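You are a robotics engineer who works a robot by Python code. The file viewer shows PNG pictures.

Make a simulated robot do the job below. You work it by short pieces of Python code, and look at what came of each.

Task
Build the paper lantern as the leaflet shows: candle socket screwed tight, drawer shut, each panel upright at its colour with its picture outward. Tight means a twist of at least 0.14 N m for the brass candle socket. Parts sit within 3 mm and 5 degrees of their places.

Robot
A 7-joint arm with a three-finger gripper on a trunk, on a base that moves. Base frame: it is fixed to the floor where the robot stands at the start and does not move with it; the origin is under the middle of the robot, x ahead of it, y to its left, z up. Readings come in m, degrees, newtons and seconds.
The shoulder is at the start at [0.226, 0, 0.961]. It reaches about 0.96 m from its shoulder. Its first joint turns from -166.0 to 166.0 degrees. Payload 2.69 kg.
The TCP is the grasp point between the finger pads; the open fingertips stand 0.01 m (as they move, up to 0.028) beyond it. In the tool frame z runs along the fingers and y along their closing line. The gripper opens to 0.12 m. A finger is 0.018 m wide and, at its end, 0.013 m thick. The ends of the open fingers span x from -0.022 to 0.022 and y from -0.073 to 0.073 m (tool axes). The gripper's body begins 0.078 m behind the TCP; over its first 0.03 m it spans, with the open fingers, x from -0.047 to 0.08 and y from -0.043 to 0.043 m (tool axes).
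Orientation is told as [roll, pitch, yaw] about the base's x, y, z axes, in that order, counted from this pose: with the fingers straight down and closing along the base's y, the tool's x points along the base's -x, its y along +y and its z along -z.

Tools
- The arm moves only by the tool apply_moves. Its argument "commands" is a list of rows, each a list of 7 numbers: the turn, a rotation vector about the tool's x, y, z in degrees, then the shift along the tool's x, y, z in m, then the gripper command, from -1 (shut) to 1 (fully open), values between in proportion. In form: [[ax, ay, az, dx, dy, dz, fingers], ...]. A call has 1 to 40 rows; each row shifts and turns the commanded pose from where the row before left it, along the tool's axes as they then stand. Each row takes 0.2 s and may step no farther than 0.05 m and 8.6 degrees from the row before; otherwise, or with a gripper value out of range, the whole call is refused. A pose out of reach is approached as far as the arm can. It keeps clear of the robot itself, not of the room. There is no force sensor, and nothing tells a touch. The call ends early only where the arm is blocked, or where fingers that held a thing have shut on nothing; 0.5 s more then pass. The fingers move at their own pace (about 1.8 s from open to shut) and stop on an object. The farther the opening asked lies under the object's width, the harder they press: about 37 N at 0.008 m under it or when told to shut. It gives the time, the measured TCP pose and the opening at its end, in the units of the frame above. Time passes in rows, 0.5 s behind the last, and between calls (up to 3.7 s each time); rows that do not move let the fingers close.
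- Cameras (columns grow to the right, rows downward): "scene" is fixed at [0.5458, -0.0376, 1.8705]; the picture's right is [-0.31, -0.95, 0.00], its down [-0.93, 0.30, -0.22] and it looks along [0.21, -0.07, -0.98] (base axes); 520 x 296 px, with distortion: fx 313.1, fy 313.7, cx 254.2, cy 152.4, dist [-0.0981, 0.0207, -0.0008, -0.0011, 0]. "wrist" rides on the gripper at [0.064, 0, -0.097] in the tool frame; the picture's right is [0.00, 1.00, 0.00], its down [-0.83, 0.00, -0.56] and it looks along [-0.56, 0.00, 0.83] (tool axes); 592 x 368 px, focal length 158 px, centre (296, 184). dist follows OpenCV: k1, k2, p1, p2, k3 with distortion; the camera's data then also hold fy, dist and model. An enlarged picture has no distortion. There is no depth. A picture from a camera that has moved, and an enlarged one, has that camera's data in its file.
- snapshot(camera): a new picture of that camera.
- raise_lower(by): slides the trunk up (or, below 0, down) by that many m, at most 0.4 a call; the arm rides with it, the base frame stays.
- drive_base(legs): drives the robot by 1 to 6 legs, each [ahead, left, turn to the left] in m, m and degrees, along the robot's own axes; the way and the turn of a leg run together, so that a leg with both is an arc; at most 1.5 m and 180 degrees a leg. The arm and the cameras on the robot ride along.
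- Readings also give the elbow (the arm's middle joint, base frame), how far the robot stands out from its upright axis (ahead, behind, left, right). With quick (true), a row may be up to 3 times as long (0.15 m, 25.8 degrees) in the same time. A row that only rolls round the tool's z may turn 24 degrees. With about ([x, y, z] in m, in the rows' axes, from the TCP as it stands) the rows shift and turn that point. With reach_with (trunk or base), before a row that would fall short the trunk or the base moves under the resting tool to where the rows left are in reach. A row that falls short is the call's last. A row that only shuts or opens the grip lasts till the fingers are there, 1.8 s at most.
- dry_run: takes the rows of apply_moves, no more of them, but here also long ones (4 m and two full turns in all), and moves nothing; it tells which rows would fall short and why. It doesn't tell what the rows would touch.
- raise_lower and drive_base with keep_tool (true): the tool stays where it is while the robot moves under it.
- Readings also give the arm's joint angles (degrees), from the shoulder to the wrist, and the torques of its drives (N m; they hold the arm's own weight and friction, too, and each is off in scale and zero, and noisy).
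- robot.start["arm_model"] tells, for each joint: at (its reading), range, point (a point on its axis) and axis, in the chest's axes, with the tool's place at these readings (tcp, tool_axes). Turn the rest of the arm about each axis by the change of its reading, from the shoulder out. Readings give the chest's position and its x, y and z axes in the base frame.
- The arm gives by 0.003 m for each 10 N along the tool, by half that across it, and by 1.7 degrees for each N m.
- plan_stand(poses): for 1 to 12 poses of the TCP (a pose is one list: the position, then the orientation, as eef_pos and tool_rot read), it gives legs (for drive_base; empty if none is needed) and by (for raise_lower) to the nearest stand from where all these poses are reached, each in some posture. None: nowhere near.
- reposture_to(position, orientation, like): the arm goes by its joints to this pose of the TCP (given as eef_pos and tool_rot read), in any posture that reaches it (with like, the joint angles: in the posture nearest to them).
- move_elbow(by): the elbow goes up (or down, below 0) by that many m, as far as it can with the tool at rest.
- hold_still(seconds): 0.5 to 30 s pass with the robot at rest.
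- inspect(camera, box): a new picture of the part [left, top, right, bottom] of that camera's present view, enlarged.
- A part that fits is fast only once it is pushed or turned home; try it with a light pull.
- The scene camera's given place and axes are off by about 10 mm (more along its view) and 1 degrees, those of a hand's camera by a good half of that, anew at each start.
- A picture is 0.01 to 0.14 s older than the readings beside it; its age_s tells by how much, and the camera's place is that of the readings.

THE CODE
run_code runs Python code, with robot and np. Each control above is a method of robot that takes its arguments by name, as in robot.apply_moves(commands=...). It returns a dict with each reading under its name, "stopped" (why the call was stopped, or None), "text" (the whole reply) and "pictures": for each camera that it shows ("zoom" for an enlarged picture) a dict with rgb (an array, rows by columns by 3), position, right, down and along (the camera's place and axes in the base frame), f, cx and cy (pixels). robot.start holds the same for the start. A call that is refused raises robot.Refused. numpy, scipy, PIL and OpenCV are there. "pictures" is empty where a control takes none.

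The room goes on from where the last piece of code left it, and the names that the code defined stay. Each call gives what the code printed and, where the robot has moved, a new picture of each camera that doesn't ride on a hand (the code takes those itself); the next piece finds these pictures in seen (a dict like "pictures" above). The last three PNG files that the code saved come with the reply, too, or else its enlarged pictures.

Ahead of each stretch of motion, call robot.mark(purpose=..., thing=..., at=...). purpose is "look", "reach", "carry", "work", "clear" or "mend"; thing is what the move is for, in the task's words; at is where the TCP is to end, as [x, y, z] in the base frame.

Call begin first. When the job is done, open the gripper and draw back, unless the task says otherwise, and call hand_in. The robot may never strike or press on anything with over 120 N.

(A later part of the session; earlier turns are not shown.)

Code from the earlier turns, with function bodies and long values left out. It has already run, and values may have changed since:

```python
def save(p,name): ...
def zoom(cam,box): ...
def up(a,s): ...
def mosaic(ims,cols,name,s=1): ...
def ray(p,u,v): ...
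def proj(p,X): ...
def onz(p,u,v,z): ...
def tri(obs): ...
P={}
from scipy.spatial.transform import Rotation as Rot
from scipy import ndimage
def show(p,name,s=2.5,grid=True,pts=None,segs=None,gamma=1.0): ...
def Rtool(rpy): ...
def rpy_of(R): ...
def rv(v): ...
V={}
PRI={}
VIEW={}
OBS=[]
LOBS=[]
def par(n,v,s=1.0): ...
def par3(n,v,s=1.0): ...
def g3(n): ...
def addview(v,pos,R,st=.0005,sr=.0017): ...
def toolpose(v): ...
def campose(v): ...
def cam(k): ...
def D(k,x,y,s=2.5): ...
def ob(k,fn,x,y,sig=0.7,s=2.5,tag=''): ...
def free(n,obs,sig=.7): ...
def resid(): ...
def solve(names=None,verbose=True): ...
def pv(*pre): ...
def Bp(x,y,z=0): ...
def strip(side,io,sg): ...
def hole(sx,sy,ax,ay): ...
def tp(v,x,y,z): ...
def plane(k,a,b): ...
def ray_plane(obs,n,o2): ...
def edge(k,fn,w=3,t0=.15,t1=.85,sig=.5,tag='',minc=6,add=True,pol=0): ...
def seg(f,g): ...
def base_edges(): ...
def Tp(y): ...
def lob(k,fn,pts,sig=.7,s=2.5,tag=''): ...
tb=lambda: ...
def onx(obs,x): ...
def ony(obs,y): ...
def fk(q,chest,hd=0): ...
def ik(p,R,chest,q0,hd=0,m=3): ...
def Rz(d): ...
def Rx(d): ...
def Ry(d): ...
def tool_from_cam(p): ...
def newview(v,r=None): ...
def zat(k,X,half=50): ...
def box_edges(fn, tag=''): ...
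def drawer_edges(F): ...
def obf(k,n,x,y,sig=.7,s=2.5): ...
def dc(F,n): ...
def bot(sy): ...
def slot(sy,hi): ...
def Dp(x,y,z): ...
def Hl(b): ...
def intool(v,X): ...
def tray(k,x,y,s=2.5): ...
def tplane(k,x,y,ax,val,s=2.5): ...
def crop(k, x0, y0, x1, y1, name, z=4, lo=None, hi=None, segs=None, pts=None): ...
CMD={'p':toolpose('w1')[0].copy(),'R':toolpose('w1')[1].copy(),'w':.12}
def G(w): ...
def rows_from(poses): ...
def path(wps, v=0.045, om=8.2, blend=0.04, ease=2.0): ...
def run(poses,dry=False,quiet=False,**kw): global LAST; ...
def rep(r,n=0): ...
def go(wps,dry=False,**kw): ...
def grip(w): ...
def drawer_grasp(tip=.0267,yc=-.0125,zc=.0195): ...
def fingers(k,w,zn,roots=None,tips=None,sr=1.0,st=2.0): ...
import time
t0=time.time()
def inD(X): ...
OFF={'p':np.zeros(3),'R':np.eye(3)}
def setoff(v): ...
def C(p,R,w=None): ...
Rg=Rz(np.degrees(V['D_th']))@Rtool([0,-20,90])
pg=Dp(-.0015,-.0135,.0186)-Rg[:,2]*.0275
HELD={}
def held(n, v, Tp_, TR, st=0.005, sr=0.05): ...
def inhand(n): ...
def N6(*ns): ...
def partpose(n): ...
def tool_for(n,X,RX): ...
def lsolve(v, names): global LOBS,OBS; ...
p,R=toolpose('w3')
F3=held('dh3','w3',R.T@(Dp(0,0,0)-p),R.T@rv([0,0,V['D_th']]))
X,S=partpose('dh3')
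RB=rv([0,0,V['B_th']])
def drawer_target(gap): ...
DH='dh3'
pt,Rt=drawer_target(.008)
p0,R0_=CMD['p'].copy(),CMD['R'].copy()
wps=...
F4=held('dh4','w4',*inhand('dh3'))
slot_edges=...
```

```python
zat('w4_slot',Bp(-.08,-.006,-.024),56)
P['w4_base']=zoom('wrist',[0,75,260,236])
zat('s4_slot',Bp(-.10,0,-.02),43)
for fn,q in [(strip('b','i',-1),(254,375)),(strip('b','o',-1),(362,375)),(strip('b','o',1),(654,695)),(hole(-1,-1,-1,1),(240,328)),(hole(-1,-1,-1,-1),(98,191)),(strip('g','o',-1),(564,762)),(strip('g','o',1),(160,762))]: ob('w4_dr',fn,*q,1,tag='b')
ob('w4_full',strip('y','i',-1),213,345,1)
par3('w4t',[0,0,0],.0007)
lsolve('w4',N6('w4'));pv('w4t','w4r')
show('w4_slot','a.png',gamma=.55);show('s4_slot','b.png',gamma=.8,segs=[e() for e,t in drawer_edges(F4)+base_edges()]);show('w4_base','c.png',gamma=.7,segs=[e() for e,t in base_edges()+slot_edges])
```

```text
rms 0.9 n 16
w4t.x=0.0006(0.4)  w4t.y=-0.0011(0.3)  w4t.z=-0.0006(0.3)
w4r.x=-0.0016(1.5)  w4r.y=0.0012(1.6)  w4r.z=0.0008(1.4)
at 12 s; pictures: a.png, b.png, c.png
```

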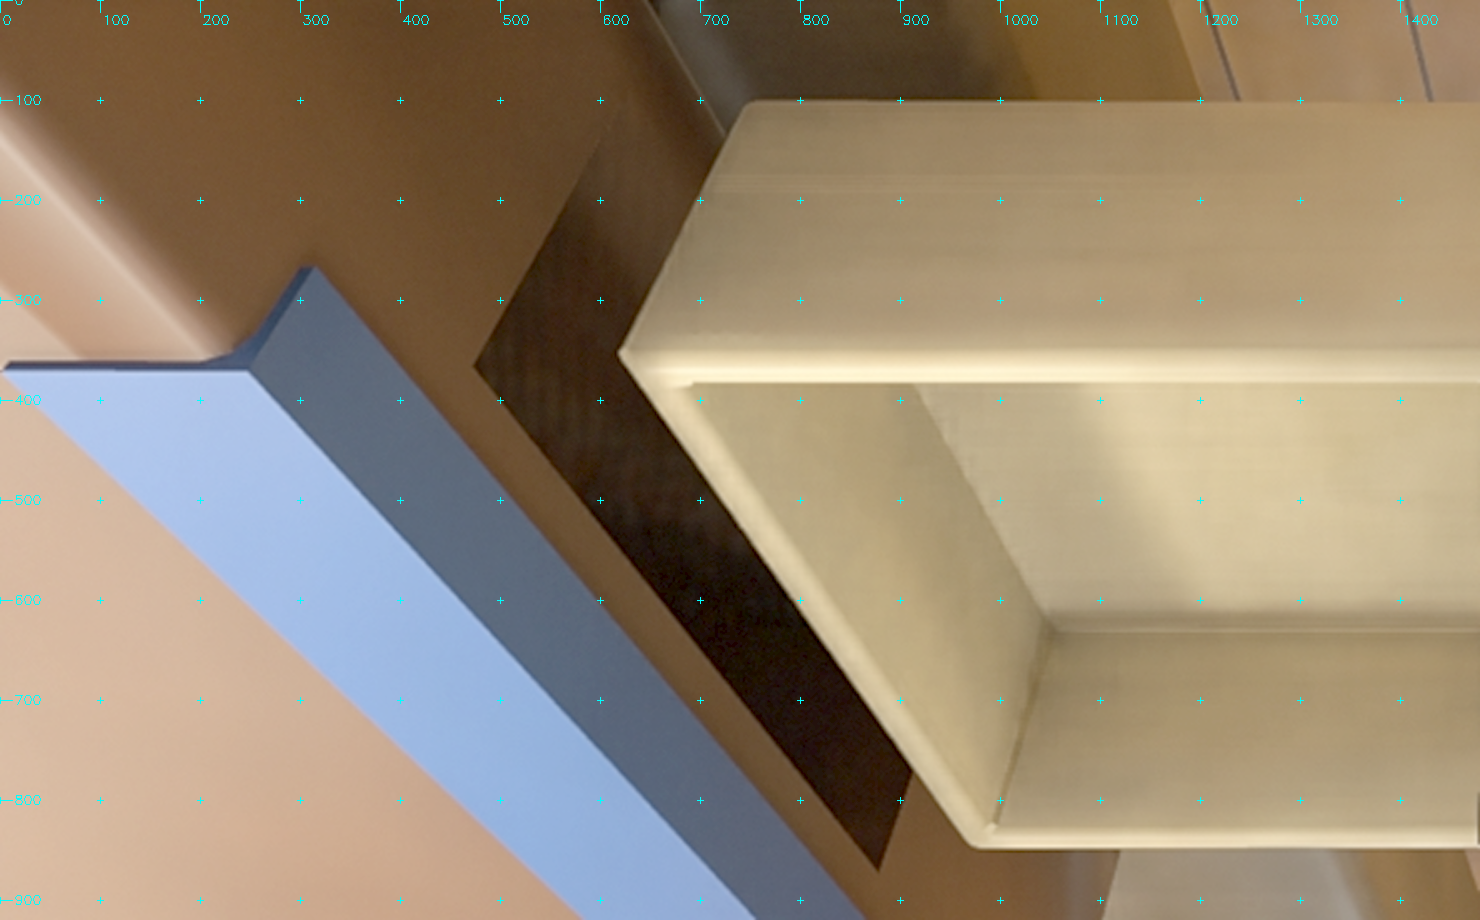

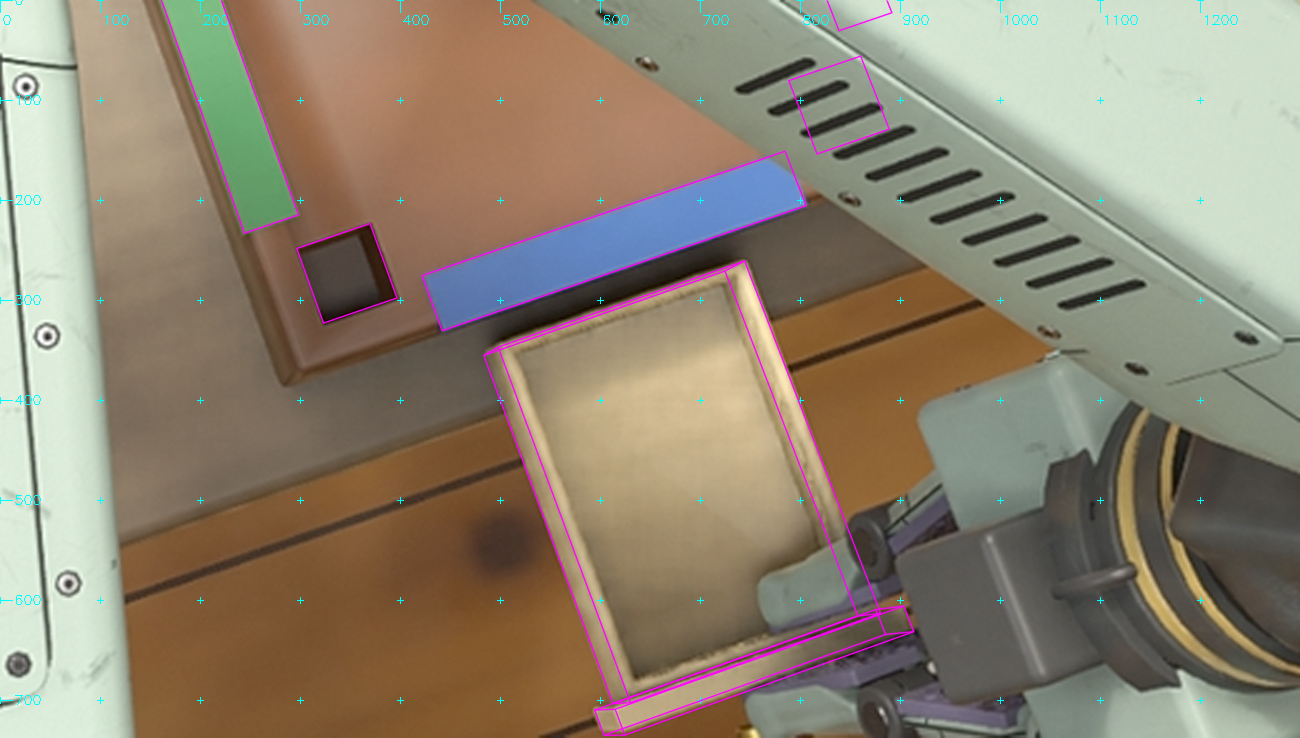

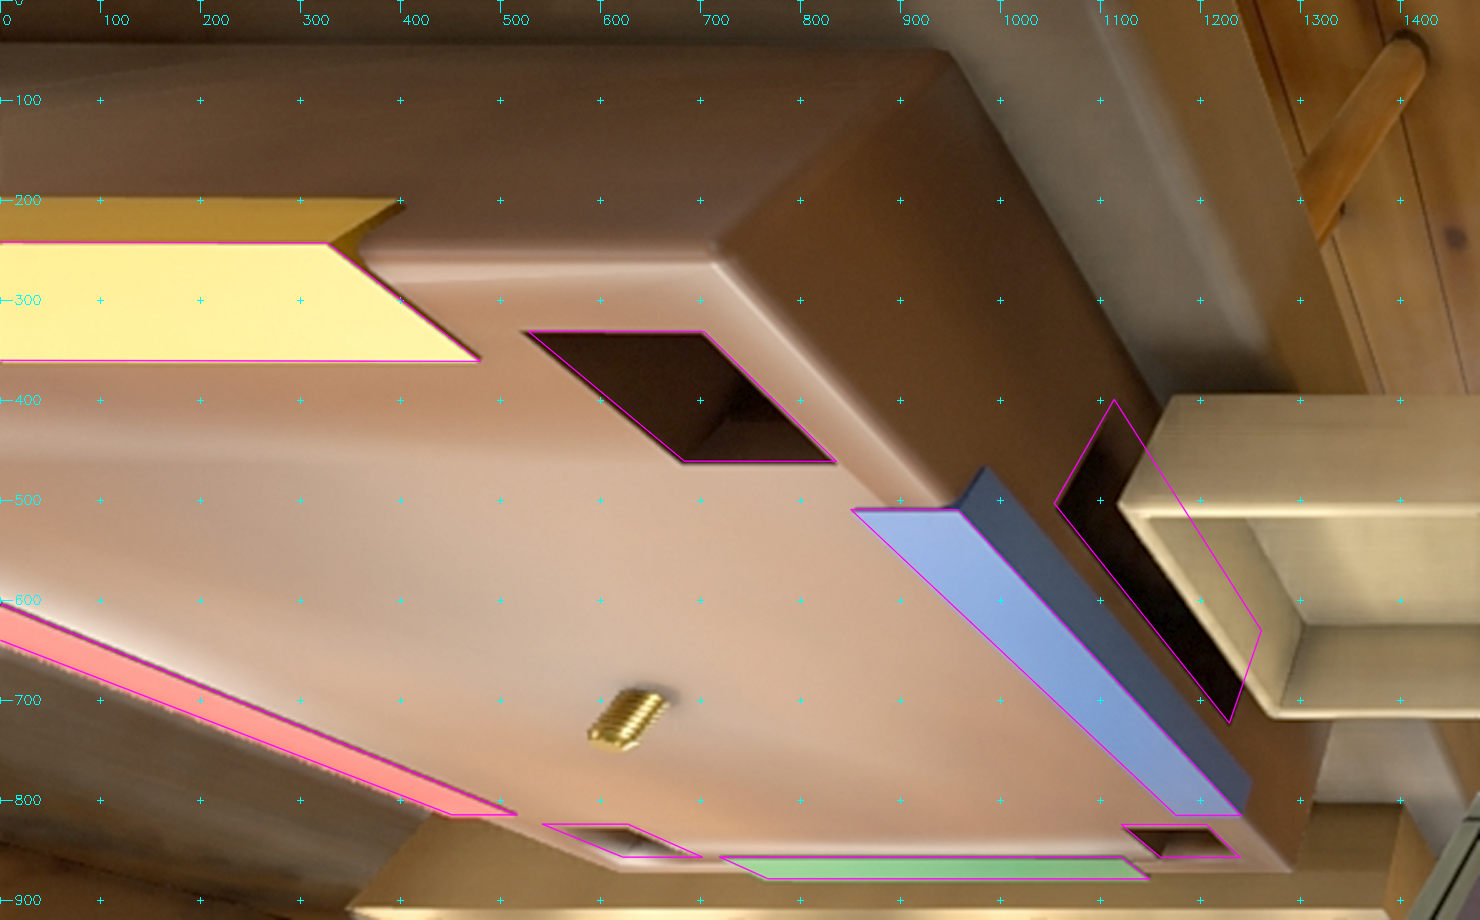

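```python
LOBS[:]=[o for o in LOBS if not(o[0]=='w1_base' and o[4].startswith('ho1-1(1, -1)(-1'))]
OBS[:]=[o for o in OBS if not(o[0]=='w2_rk' and o[5]=='cand') and not(o[0] in('w4_dr','w4_full'))]
print(sum(edge('w4_base',e,2.5,tag=t) is not None for e,t in base_edges() if t in('st_ib','st_ob','st_ab','st_bb','st_iy','st_oy','st_ay','st_og','st_or','st_ag') or t.startswith('ho-1')))
for fn,q in [(slot(-1,1),(473,365)),(slot(1,1),(879,872))]: ob('w4_slot',fn,*q,.7,tag='slot')
print([edge('w4_slot',e,4,t0,t1,tag=t,minc=2) is not None for (e,t),(t0,t1) in zip(slot_edges[1:],[(.1,.9),(.3,.95),(.72,.97)])])
DE=dict((t,e) for e,t in drawer_edges(F4))
for t in ['bx00','bx11','by11','bz10']: print(t,edge('w4_slot',DE[t],5,.1,.9,tag=t) is not None)
for t in ['bx00','bx11','by11','bz10','px00','px11','pz00']: print(t,edge('w4_dr',DE[t],3,*((.5,.9) if t=='bx11' else (.2,.8)),tag=t) is not None)
for t in ['by11','bx10','bx01']: print(t,edge('s4_slot',DE[t],2.5,*((.4,.9) if t=='bx01' else (.15,.85)),tag=t) is not None)
solve();pv('wmt','wmr','w4t','w4r','B','T','D','S')
def inB(X): return rv([0,0,-V['B_th']])@(X-g3('B'))
for sy in(-1,1):
    for z in(0,V['D_h']): print((inB(F4(V['D_L'],sy*V['D_w'],z))*1000).round(2))
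X,S=partpose('dh4');print(inB(X),Rot.from_matrix(rv([0,0,-V['B_th']])@S).as_euler('xyz',degrees=True));setoff('w4')
crop('w4_slot',440,40,800,400,'a.png',2.6,0,70,segs=[slot_edges[0][0]()])
```

```text
18
[True, True, True]
bx00 True
bx11 True
by11 True
bz10 True
bx00 True
bx11 True
by11 True
bz10 True
px00 True
px11 True
pz00 True
by11 True
bx10 True
bx01 True
rms 0.7 n 550
  badL w4_base ho-11(-1, 1)(1, 1) [-4.3 -5.4]
wmt.x=0.0708(0.3)  wmt.y=-0.0029(0.2)  wmt.z=-0.1018(0.6)
wmr.x=0.0043(1.1)  wmr.y=0.0027(1.1)  wmr.z=-0.0027(1.4)
w4t.x=0.0006(0.5)  w4t.y=-0.0001(0.5)  w4t.z=-0.0007(0.4)
w4r.x=-0.0004(1.2)  w4r.y=0.0012(1.1)  w4r.z=0.0006(1.2)
B.x=0.6699(0.5)  B.y=-0.2419(0.4)  B.z=0.8238(0.8)  B_th=0.0092(1.5)  B_hp=0.0600(0.1)  B_hs=0.0089(0.0)  B_sl=0.0442(0.1)  B_si=0.0660(0.1)  B_so=0.0790(0.2)  B_sz=0.0010(0.1)  B_half=0.0780(0.2)  B_H=0.0440(20.0)
T_z=0.7792(0.8)  T_x=0.5568(4.7)  T_th=0.0100(8.1)
D.x=0.9025(0.8)  D.y=-0.1574(0.6)  D.z=0.7850(1000.0)  D_th=-1.1875(2.1)  D_L=0.0835(0.2)  D_w=0.0302(0.1)  D_h=0.0239(0.1)  D_pw=0.0347(0.1)  D_pt=0.0059(0.1)  D_ph=0.0282(0.2)  D_pitch=0.0000(1.0)  D_pb=0.0000(0.1)
S_w=0.0310(0.1)  S_lo=-0.0351(0.5)  S_hi=-0.0121(0.1)
[-85.44 -29.84 -38.13]
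[-85.51 -29.86 -14.24]
[-85.38  30.53 -38.08]
[-85.45  30.51 -14.18]
[-0.1689  0.0004 -0.0383] [ 0.0484 -0.1622 -0.0545]
true-cmd [-0.08  1.23 -1.75] [0.15 0.02 0.26]
at 12 s; pictures: a.png
```

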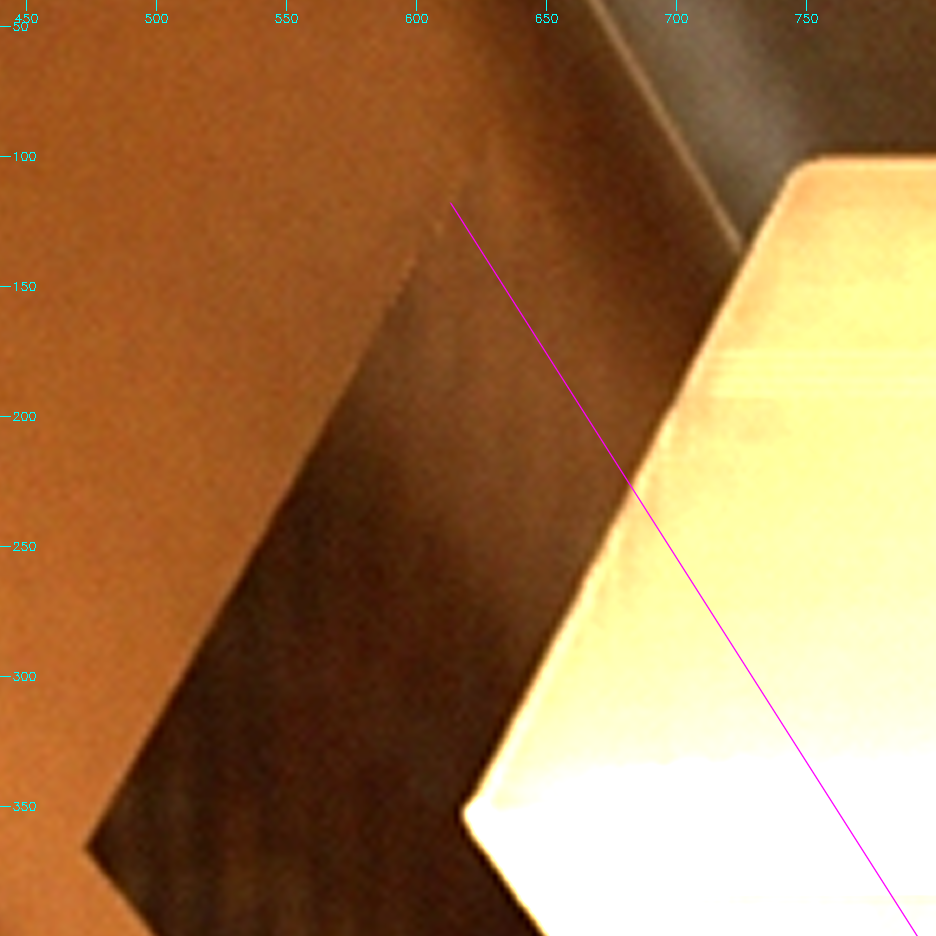

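```python
OBS[:]=[o for o in OBS if not(o[0]=='w0_base' and o[5]=='slot')]
LOBS[:]=[o for o in LOBS if not(o[0]=='w4_base' and o[4].startswith('ho-11(-1, 1)(1, 1)'))]
par('S_lo',-.038,.0003)
robot.mark(purpose='work',thing='drawer',at=(CMD['p']+RB@[.068,0,.001]).tolist())
go([(CMD['p']+RB@[.006,-.0003,.0011],None,None)],v=.01,ease=1)
def locate(v,ks,edges,ws=(6,2.5),extra=()):
    for w in ws:
        LOBS[:]=[o for o in LOBS if not(o[0] in ks and o[4].startswith('L:'))]
        n=sum(edge(k,e,w,tag='L:'+t) is not None for k in ks for e,t in edges)
        lsolve(v,N6(v)+list(extra))
    print('edges',n)
def seed(v):
    # start value for the view's pose from the commanded pose and the last offset
    p,R=VIEW[v];d=CMD['p']+OFF['p']-p;a=Rot.from_matrix(OFF['R']@CMD['R']@R.T).as_rotvec()
    for i,c in enumerate('xyz'): V[v+'t.'+c]=d[i];V[v+'r.'+c]=a[i];PRI[v+'t.'+c]=(0,.0007)
BE4=[(e,t) for e,t in base_edges() if t in('st_ib','st_ob','st_ab','st_bb','st_iy','st_oy','st_ay','st_og','st_or','st_ag') or t.startswith('ho-1-1')]
newview('w5');seed('w5');P['w5_base']=zoom('wrist',[0,75,260,236]);zat('w5_slot',Bp(-.08,-.006,-.024),56)
locate('w5',['w5_base'],BE4)
F5=held('dh5','w5',*inhand('dh4'))
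for sy in(-1,1):
    for z in(0,V['D_h']): print((inB(F5(V['D_L'],sy*V['D_w'],z))*1000).round(2))
setoff('w5');show('w5_slot','a.png',gamma=.6,segs=[e() for e,t in drawer_edges(F5)+slot_edges])
```

```text
rows 2 t 12.3 eef [0.504, -0.2677, 0.8321] [0.4, -19.7, 90.3] err mm [-1.6  0.8 -0.1] deg [0.   0.04 0.01] open 0.0091
   q [4.0, 108.0, 93.0, 136.3, 64.5, 88.2, -46.5] tau [0.83, 13.21, -8.28, -2.11, -0.54, 0.48, -0.08] elbow [0.7452, -0.0871, 1.142] chest z 1.0313
w5 cam-eef (tool mm) [-0.7  0.4 -0.3] deg [-0.01 -0.08 -0.31]
rms 0.61 n 26
rms 0.59 n 28
edges 14
[-80.62 -30.9  -35.86]
[-80.68 -30.9  -11.97]
[-80.43  29.47 -35.86]
[-80.49  29.47 -11.97]
true-cmd [-1.23  0.68 -0.55] [0.11 0.04 0.13]
at 12 s; pictures: scene, a.png
```

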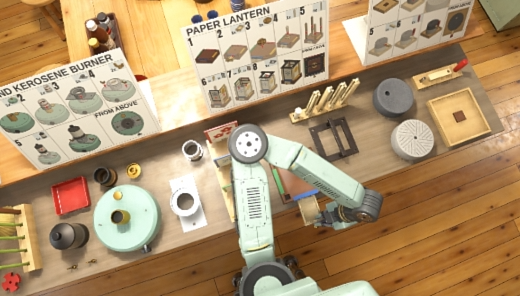

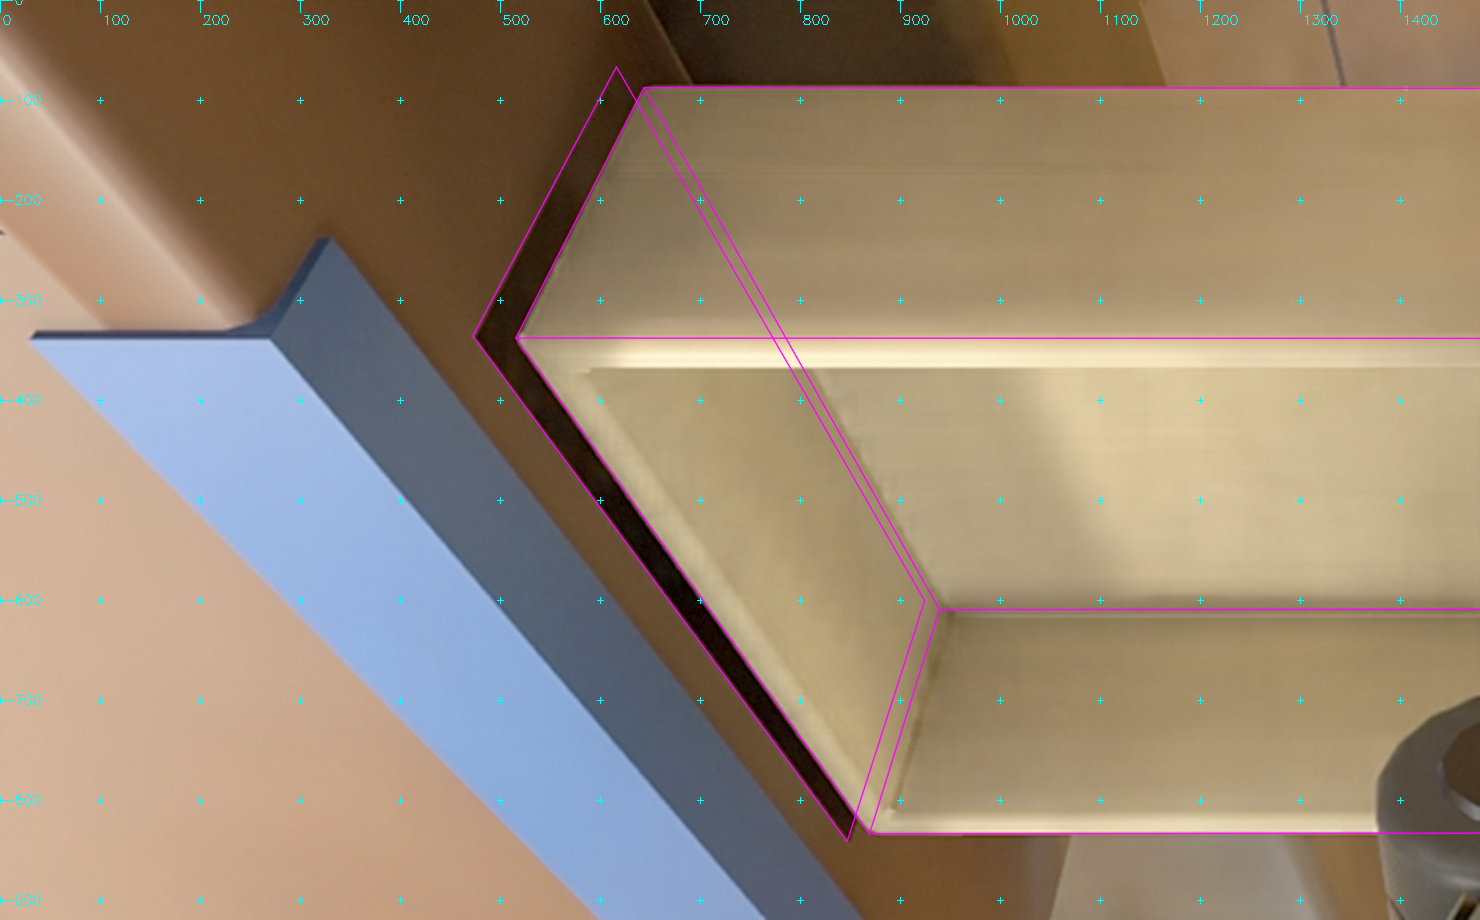

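```python
p0=CMD['p'].copy();R_=CMD['R'].copy()
run([(p0+RB@[.001,.0007,-.001],R_,0),(p0+RB@[.003,.0007,-.001],R_,0),(p0+RB@[.0065,.0007,-.001],R_,0)])
newview('w6');seed('w6');P['w6_base']=zoom('wrist',[0,75,260,236]);zat('w6_slot',Bp(-.08,-.006,-.024),56)
locate('w6',['w6_base'],BE4)
F6=held('dh6','w6',*inhand('dh4'))
for sy in(-1,1):
    for z in(0,V['D_h']): print((inB(F6(V['D_L'],sy*V['D_w'],z))*1000).round(2))
setoff('w6');show('w6_slot','a.png',gamma=.6,segs=[e() for e,t in drawer_edges(F6)])
```

```text
rows 3 t 13.6 eef [0.5102, -0.2663, 0.8332] [0.4, -19.9, 90.4] err mm [-1.9  1.4  2. ] deg [0.2  0.04 0.11] open 0.0091
   q [3.1, 108.0, 93.0, 135.9, 64.6, 88.6, -45.4] tau [0.89, 13.85, -8.34, -2.13, -0.44, 0.38, -0.05] elbow [0.7439, -0.0842, 1.1421] chest z 1.0313
w6 cam-eef (tool mm) [0.9 0.1 1.2] deg [-0.02  0.11 -0.23]
rms 2.24 n 28
  badL w6_base L:st_bb [-7.8 -8.1]
rms 0.62 n 28
edges 14
[-74.02 -30.54 -35.57]
[-74.07 -30.57 -11.68]
[-73.91  29.83 -35.5 ]
[-73.95  29.8  -11.61]
true-cmd [-1.11  0.17  0.78] [0.17 0.07 0.2 ]
at 14 s; pictures: scene, a.png
```

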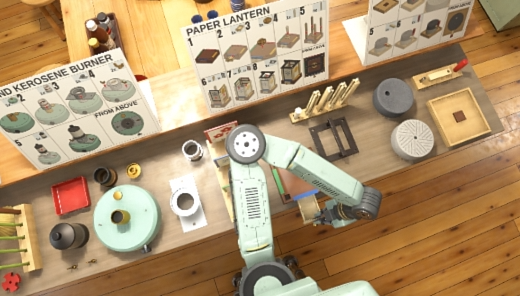

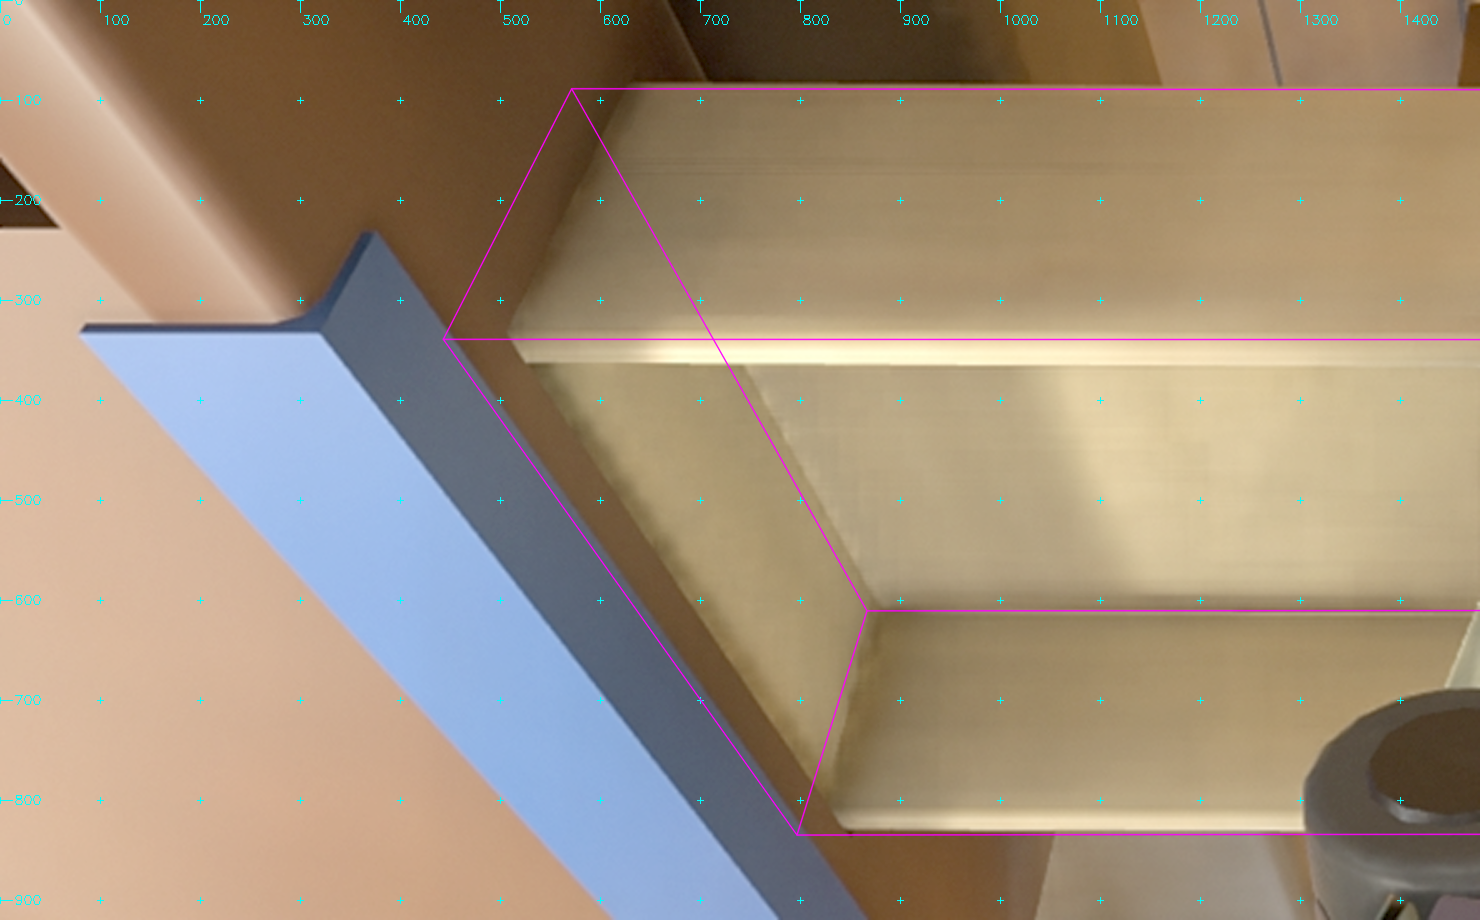

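```python
p0=CMD['p'].copy()
go([(p0+RB@[.006,.0003,-.0012],None,None),(p0+RB@[.056,.0003,-.0014],None,None)],v=.012,ease=1.5)
newview('w7');seed('w7');P['w7_base']=zoom('wrist',[20,75,320,261])
locate('w7',['w7_base'],BE4);F7=held('dh7','w7',*inhand('dh4'));print(inB(F7(0,0,0))*1000);setoff('w7')
show('w7_base','a.png',gamma=.7,segs=[e() for e,t in drawer_edges(F7)+base_edges()])
```

```text
rows 7 t 15.4 eef [0.5671, -0.2674, 0.8311] [0.3, -19.9, 90.4] err mm [-1.  -0.6  1.3] deg [ 0.2  -0.05  0.08] open 0.0091
   q [-3.2, 107.7, 94.3, 131.8, 67.3, 91.1, -35.6] tau [0.82, 14.21, -7.33, -2.5, 0.2, 0.34, -0.07] elbow [0.7498, -0.0457, 1.1363] chest z 1.0314
w7 cam-eef (tool mm) [ 1.  -0.5 -0.2] deg [-0.   -0.05 -0.31]
rms 0.54 n 24
rms 0.57 n 22
edges 11
[-100.4988   -1.1364  -37.3359]
true-cmd [-0.25 -1.16  0.52] [ 0.23 -0.14  0.24]
at 15 s; pictures: scene, a.png
```

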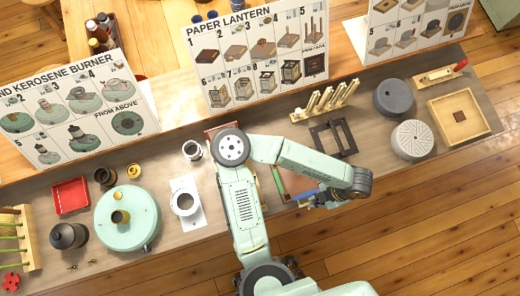

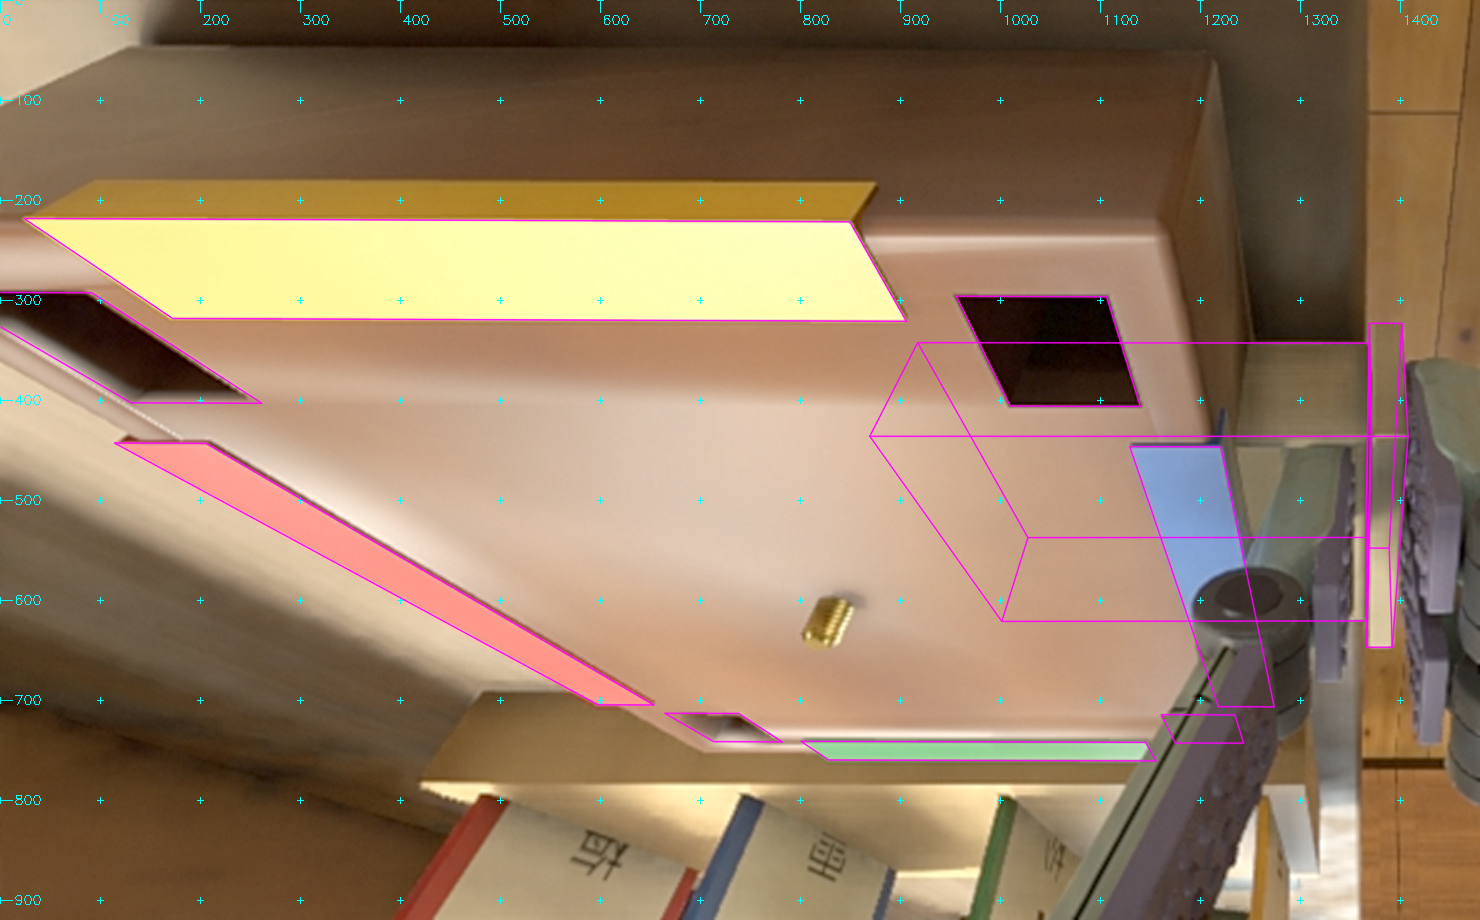

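```python
p0=CMD['p'].copy();zt=CMD['R'][:,2].copy()
robot.mark(purpose='work',thing='drawer',at=(p0+RB@[.0065,0,0]-zt*.003).tolist())
grip(.015)
go([(p0-zt*.019,None,.015),(p0-zt*.020+RB@[-.028,0,0],None,0),(p0-zt*.003+RB@[-.028,0,0],None,0),(p0-zt*.003+RB@[.0065,0,0],None,0)],v=.012,blend=.004,ease=1.5)
newview('w8');seed('w8');P['w8_base']=zoom('wrist',[20,75,320,261]);zat('w8_dr',Bp(-.08,-.02,-.025),49)
locate('w8',['w8_base'],BE4);setoff('w8')
Fh=lambda x,y,z:Bp(x-V['B_half'],y,z+V['S_lo'])
show('w8_base','a.png',gamma=.7,segs=[e() for e,t in base_edges()]);show('w8_dr','b.png',gamma=.6,segs=[e() for e,t in drawer_edges(Fh) if t[0]=='p'])
```

```text
rows 1 t 16.5 eef [0.5667, -0.2682, 0.8297] [0.4, -20.0, 90.0] err mm [-1.4 -1.4 -0.1] deg [ 0.3   0.04 -0.29] open 0.0152
   q [-3.0, 107.6, 94.3, 131.7, 67.4, 91.2, -35.2] tau [0.87, 13.0, -7.68, -2.16, -0.01, 0.31, -0.09] elbow [0.752, -0.0432, 1.1374] chest z 1.0313
rows 10 t 19.0 eef [0.5709, -0.2693, 0.8322] [0.6, -19.5, 89.9] err mm [-3.7 -1.5 -0.4] deg [-0.2   0.23 -0.32] open 0.0
   q [-3.6, 107.9, 94.1, 131.4, 67.3, 91.0, -34.2] tau [0.79, 14.15, -8.89, -2.11, -0.38, 0.48, -0.13] elbow [0.7493, -0.0433, 1.1375] chest z 1.0313
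w8 cam-eef (tool mm) [0.5 0.2 0.9] deg [ 0.09  0.03 -0.25]
rms 9.79 n 14
  badL w8_base L:st_ab [-4.  -3.1]
  badL w8_base L:st_or [7.8 6.8]
  badL w8_base L:st_og [-7.6 -6.4]
  badL w8_base L:st_oy [-24.1 -21.9]
  badL w8_base L:ho-1-1(-1, 1)(1, 1) [4.1 4.9]
rms 0.92 n 14
edges 7
true-cmd [-2.7  -2.41 -0.7 ] [-0.31  0.11 -0.09]
at 19 s; pictures: scene, a.png, b.png
```

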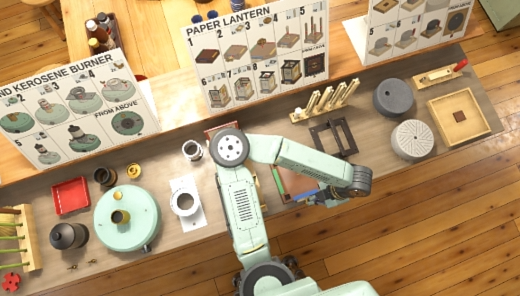

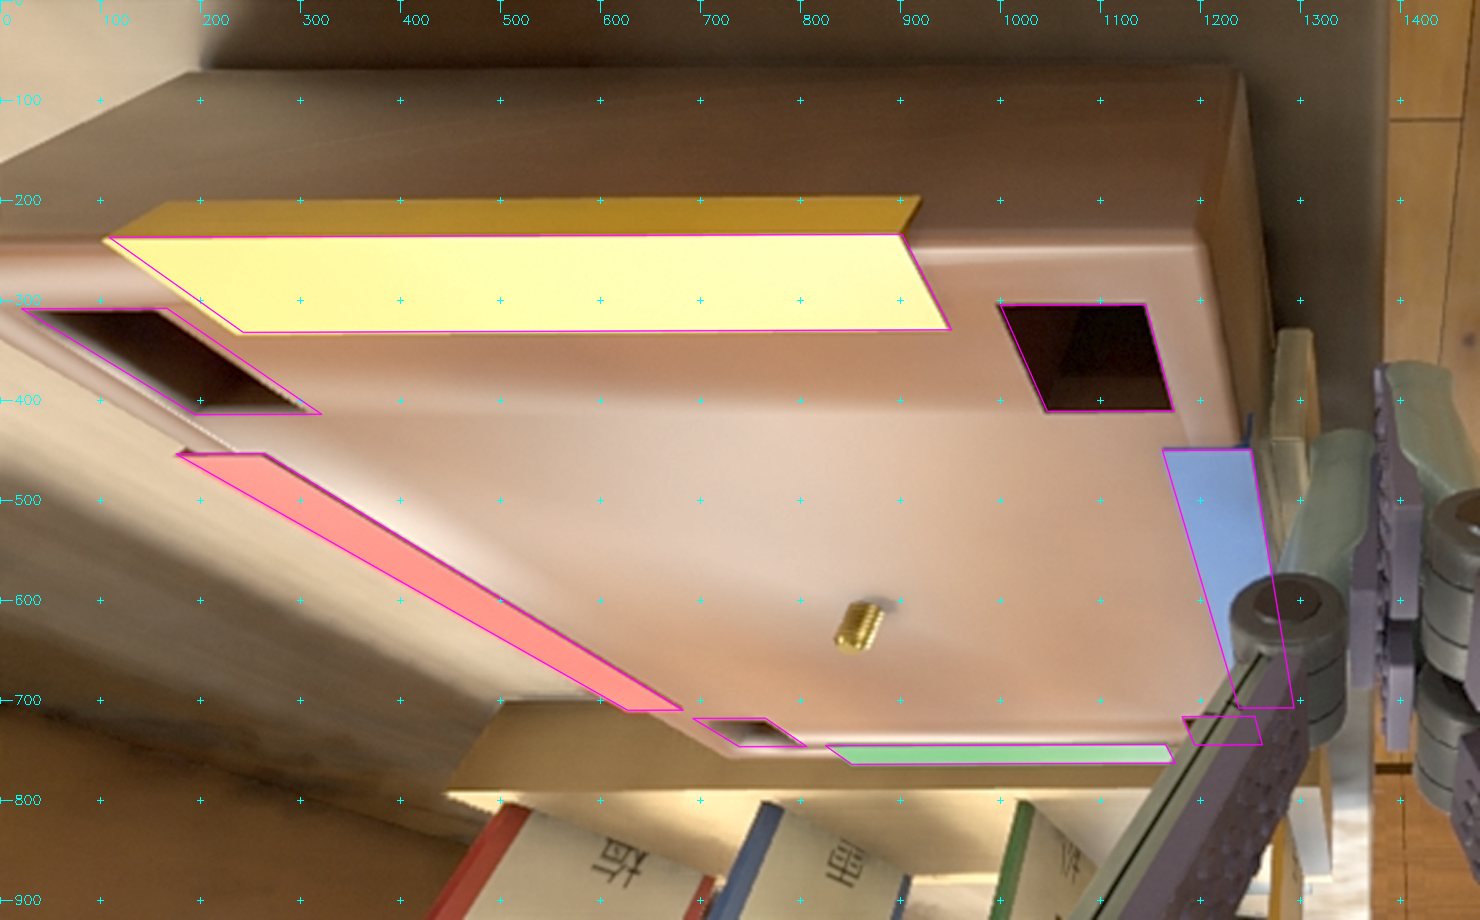

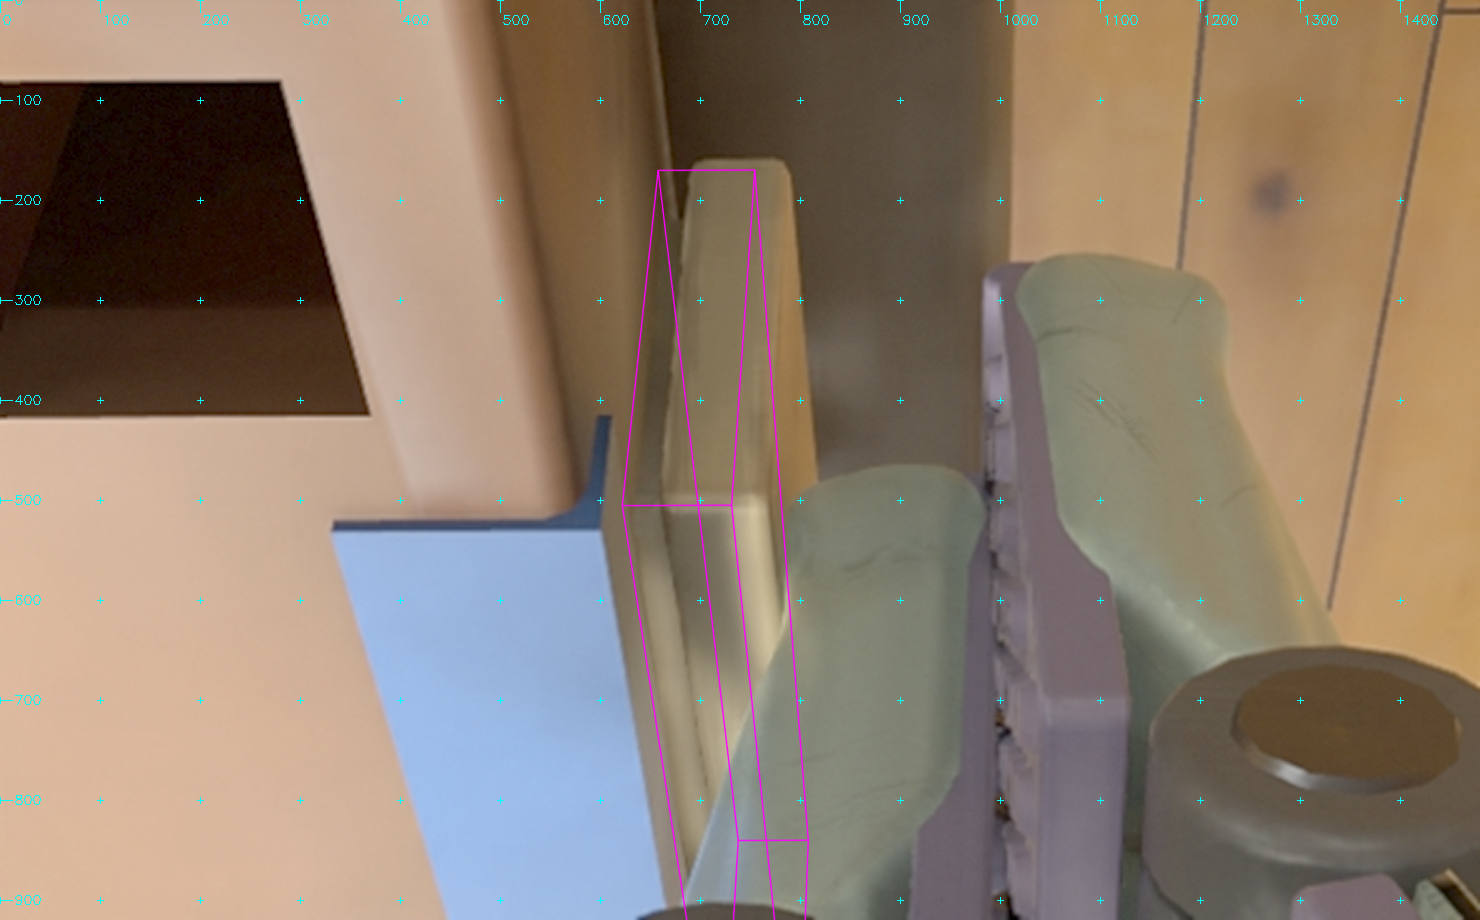

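```python
def coarse(v,ks,edges,rng=.004,names=None):
    # shift the view's position to where the model's edges meet the picture's
    o,Rc=campose(v);best=None;S=[]
    for k in ks:
        p=cam(k);g=ndimage.gaussian_filter(p['rgb'].astype(float),(1.5,1.5,0));gx=np.gradient(g,axis=1);gy=np.gradient(g,axis=0)
        X=[];N=[]
        for e,t in edges:
            A,B=e()
            if min((np.array([A,B])-p['position'])@p['along'])<.01: continue
            a,b=proj(p,np.array([A,B]));d=(b-a)/np.linalg.norm(b-a)
            for s in np.linspace(.15,.85,8): X.append(A+(B-A)*s);N.append([-d[1],d[0]])
        S.append((p,gx,gy,np.array(X),np.array(N)))
    for a in np.arange(-rng,rng+1e-9,.0004):
        for b in np.arange(-rng,rng+1e-9,.0004):
            for c in(-.002,0,.002):
                d=Rc@[a,b,c];sc=0
                for p,gx,gy,X,N in S:
                    q=proj(p,X-d).astype(int);H,W=gx.shape[:2];ok=(q[:,0]>=0)&(q[:,0]<W)&(q[:,1]>=0)&(q[:,1]<H);q=q[ok]
                    sc+=np.sqrt(np.linalg.norm(gx[q[:,1],q[:,0]]*N[ok,:1]+gy[q[:,1],q[:,0]]*N[ok,1:],axis=1)).sum()
                if best is None or sc>best[0]: best=(sc,d)
    for i,c in enumerate('xyz'): V[v+'t.'+c]+=best[1][i]
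def locate(v,ks,edges,ws=(3.5,2.5),extra=()):
    coarse(v,ks,edges)
    import io,contextlib
    for j,w in enumerate(ws):
        LOBS[:]=[o for o in LOBS if not(o[0] in ks and o[4].startswith('L:'))]
        n=sum(edge(k,e,w,tag='L:'+t) is not None for k in ks for e,t in edges)
        with contextlib.redirect_stdout(io.StringIO()): lsolve(v,N6(v)+list(extra))
    prune(v);lsolve(v,N6(v)+list(extra));print('edges',n,'kept',sum(o[0] in ks for o in LOBS))
def lres(o):
    k,fn,pts,s,t=o;a,b=proj(cam(k),np.array(fn()));d=(b-a)/np.linalg.norm(b-a)
    return np.array([((u-a[0])*d[1]-(w-a[1])*d[0]) for u,w in pts])
def prune(v,th=1.6): LOBS[:]=[o for o in LOBS if not(o[0].split('_')[0]==v and o[4].startswith('L:') and np.abs(lres(o)).max()>th)]
go([(CMD['p']+RB@[.0032,0,0],None,0)],v=.003,ease=1)
newview('w9');seed('w9');P['w9_base']=zoom('wrist',[20,75,320,261]);zat('w9_dr',Bp(-.08,-.02,-.025),49)
BE9=[(e,t) for e,t in base_edges() if not t.startswith('ho-11') and not t.startswith('ho11')]
locate('w8',['w8_base'],BE9);locate('w9',['w9_base'],BE9);setoff('w9')
print(inB(toolpose('w8')[0]),inB(toolpose('w9')[0]))
show('w9_base','a.png',gamma=.7,segs=[e() for e,t in base_edges()]);show('w9_dr','b.png',gamma=.6,segs=[e() for e,t in drawer_edges(Fh) if t[0]=='p'])
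```

```text
rows 3 t 19.7 eef [0.5747, -0.2683, 0.8328] [0.6, -19.5, 89.9] err mm [-3.1 -0.6  0.2] deg [-0.2   0.23 -0.32] open 0.0
   q [-4.1, 107.9, 94.1, 131.2, 67.3, 91.1, -33.6] tau [-0.96, 14.26, -8.51, -3.25, 0.26, 1.06, -0.08] elbow [0.7513, -0.0407, 1.1377] chest z 1.0313
w9 cam-eef (tool mm) [0.1 1.  0.1] deg [-0.01  0.04 -0.25]
rms 1.24 n 42
edges 22 kept 21
rms 1.15 n 38
edges 21 kept 19
true-cmd [-3.27 -1.15 -0.73] [-0.14  0.19 -0.16]
[-0.0983 -0.0269  0.0076] [-0.0956 -0.0261  0.008 ]
at 20 s; pictures: scene, a.png, b.png
```

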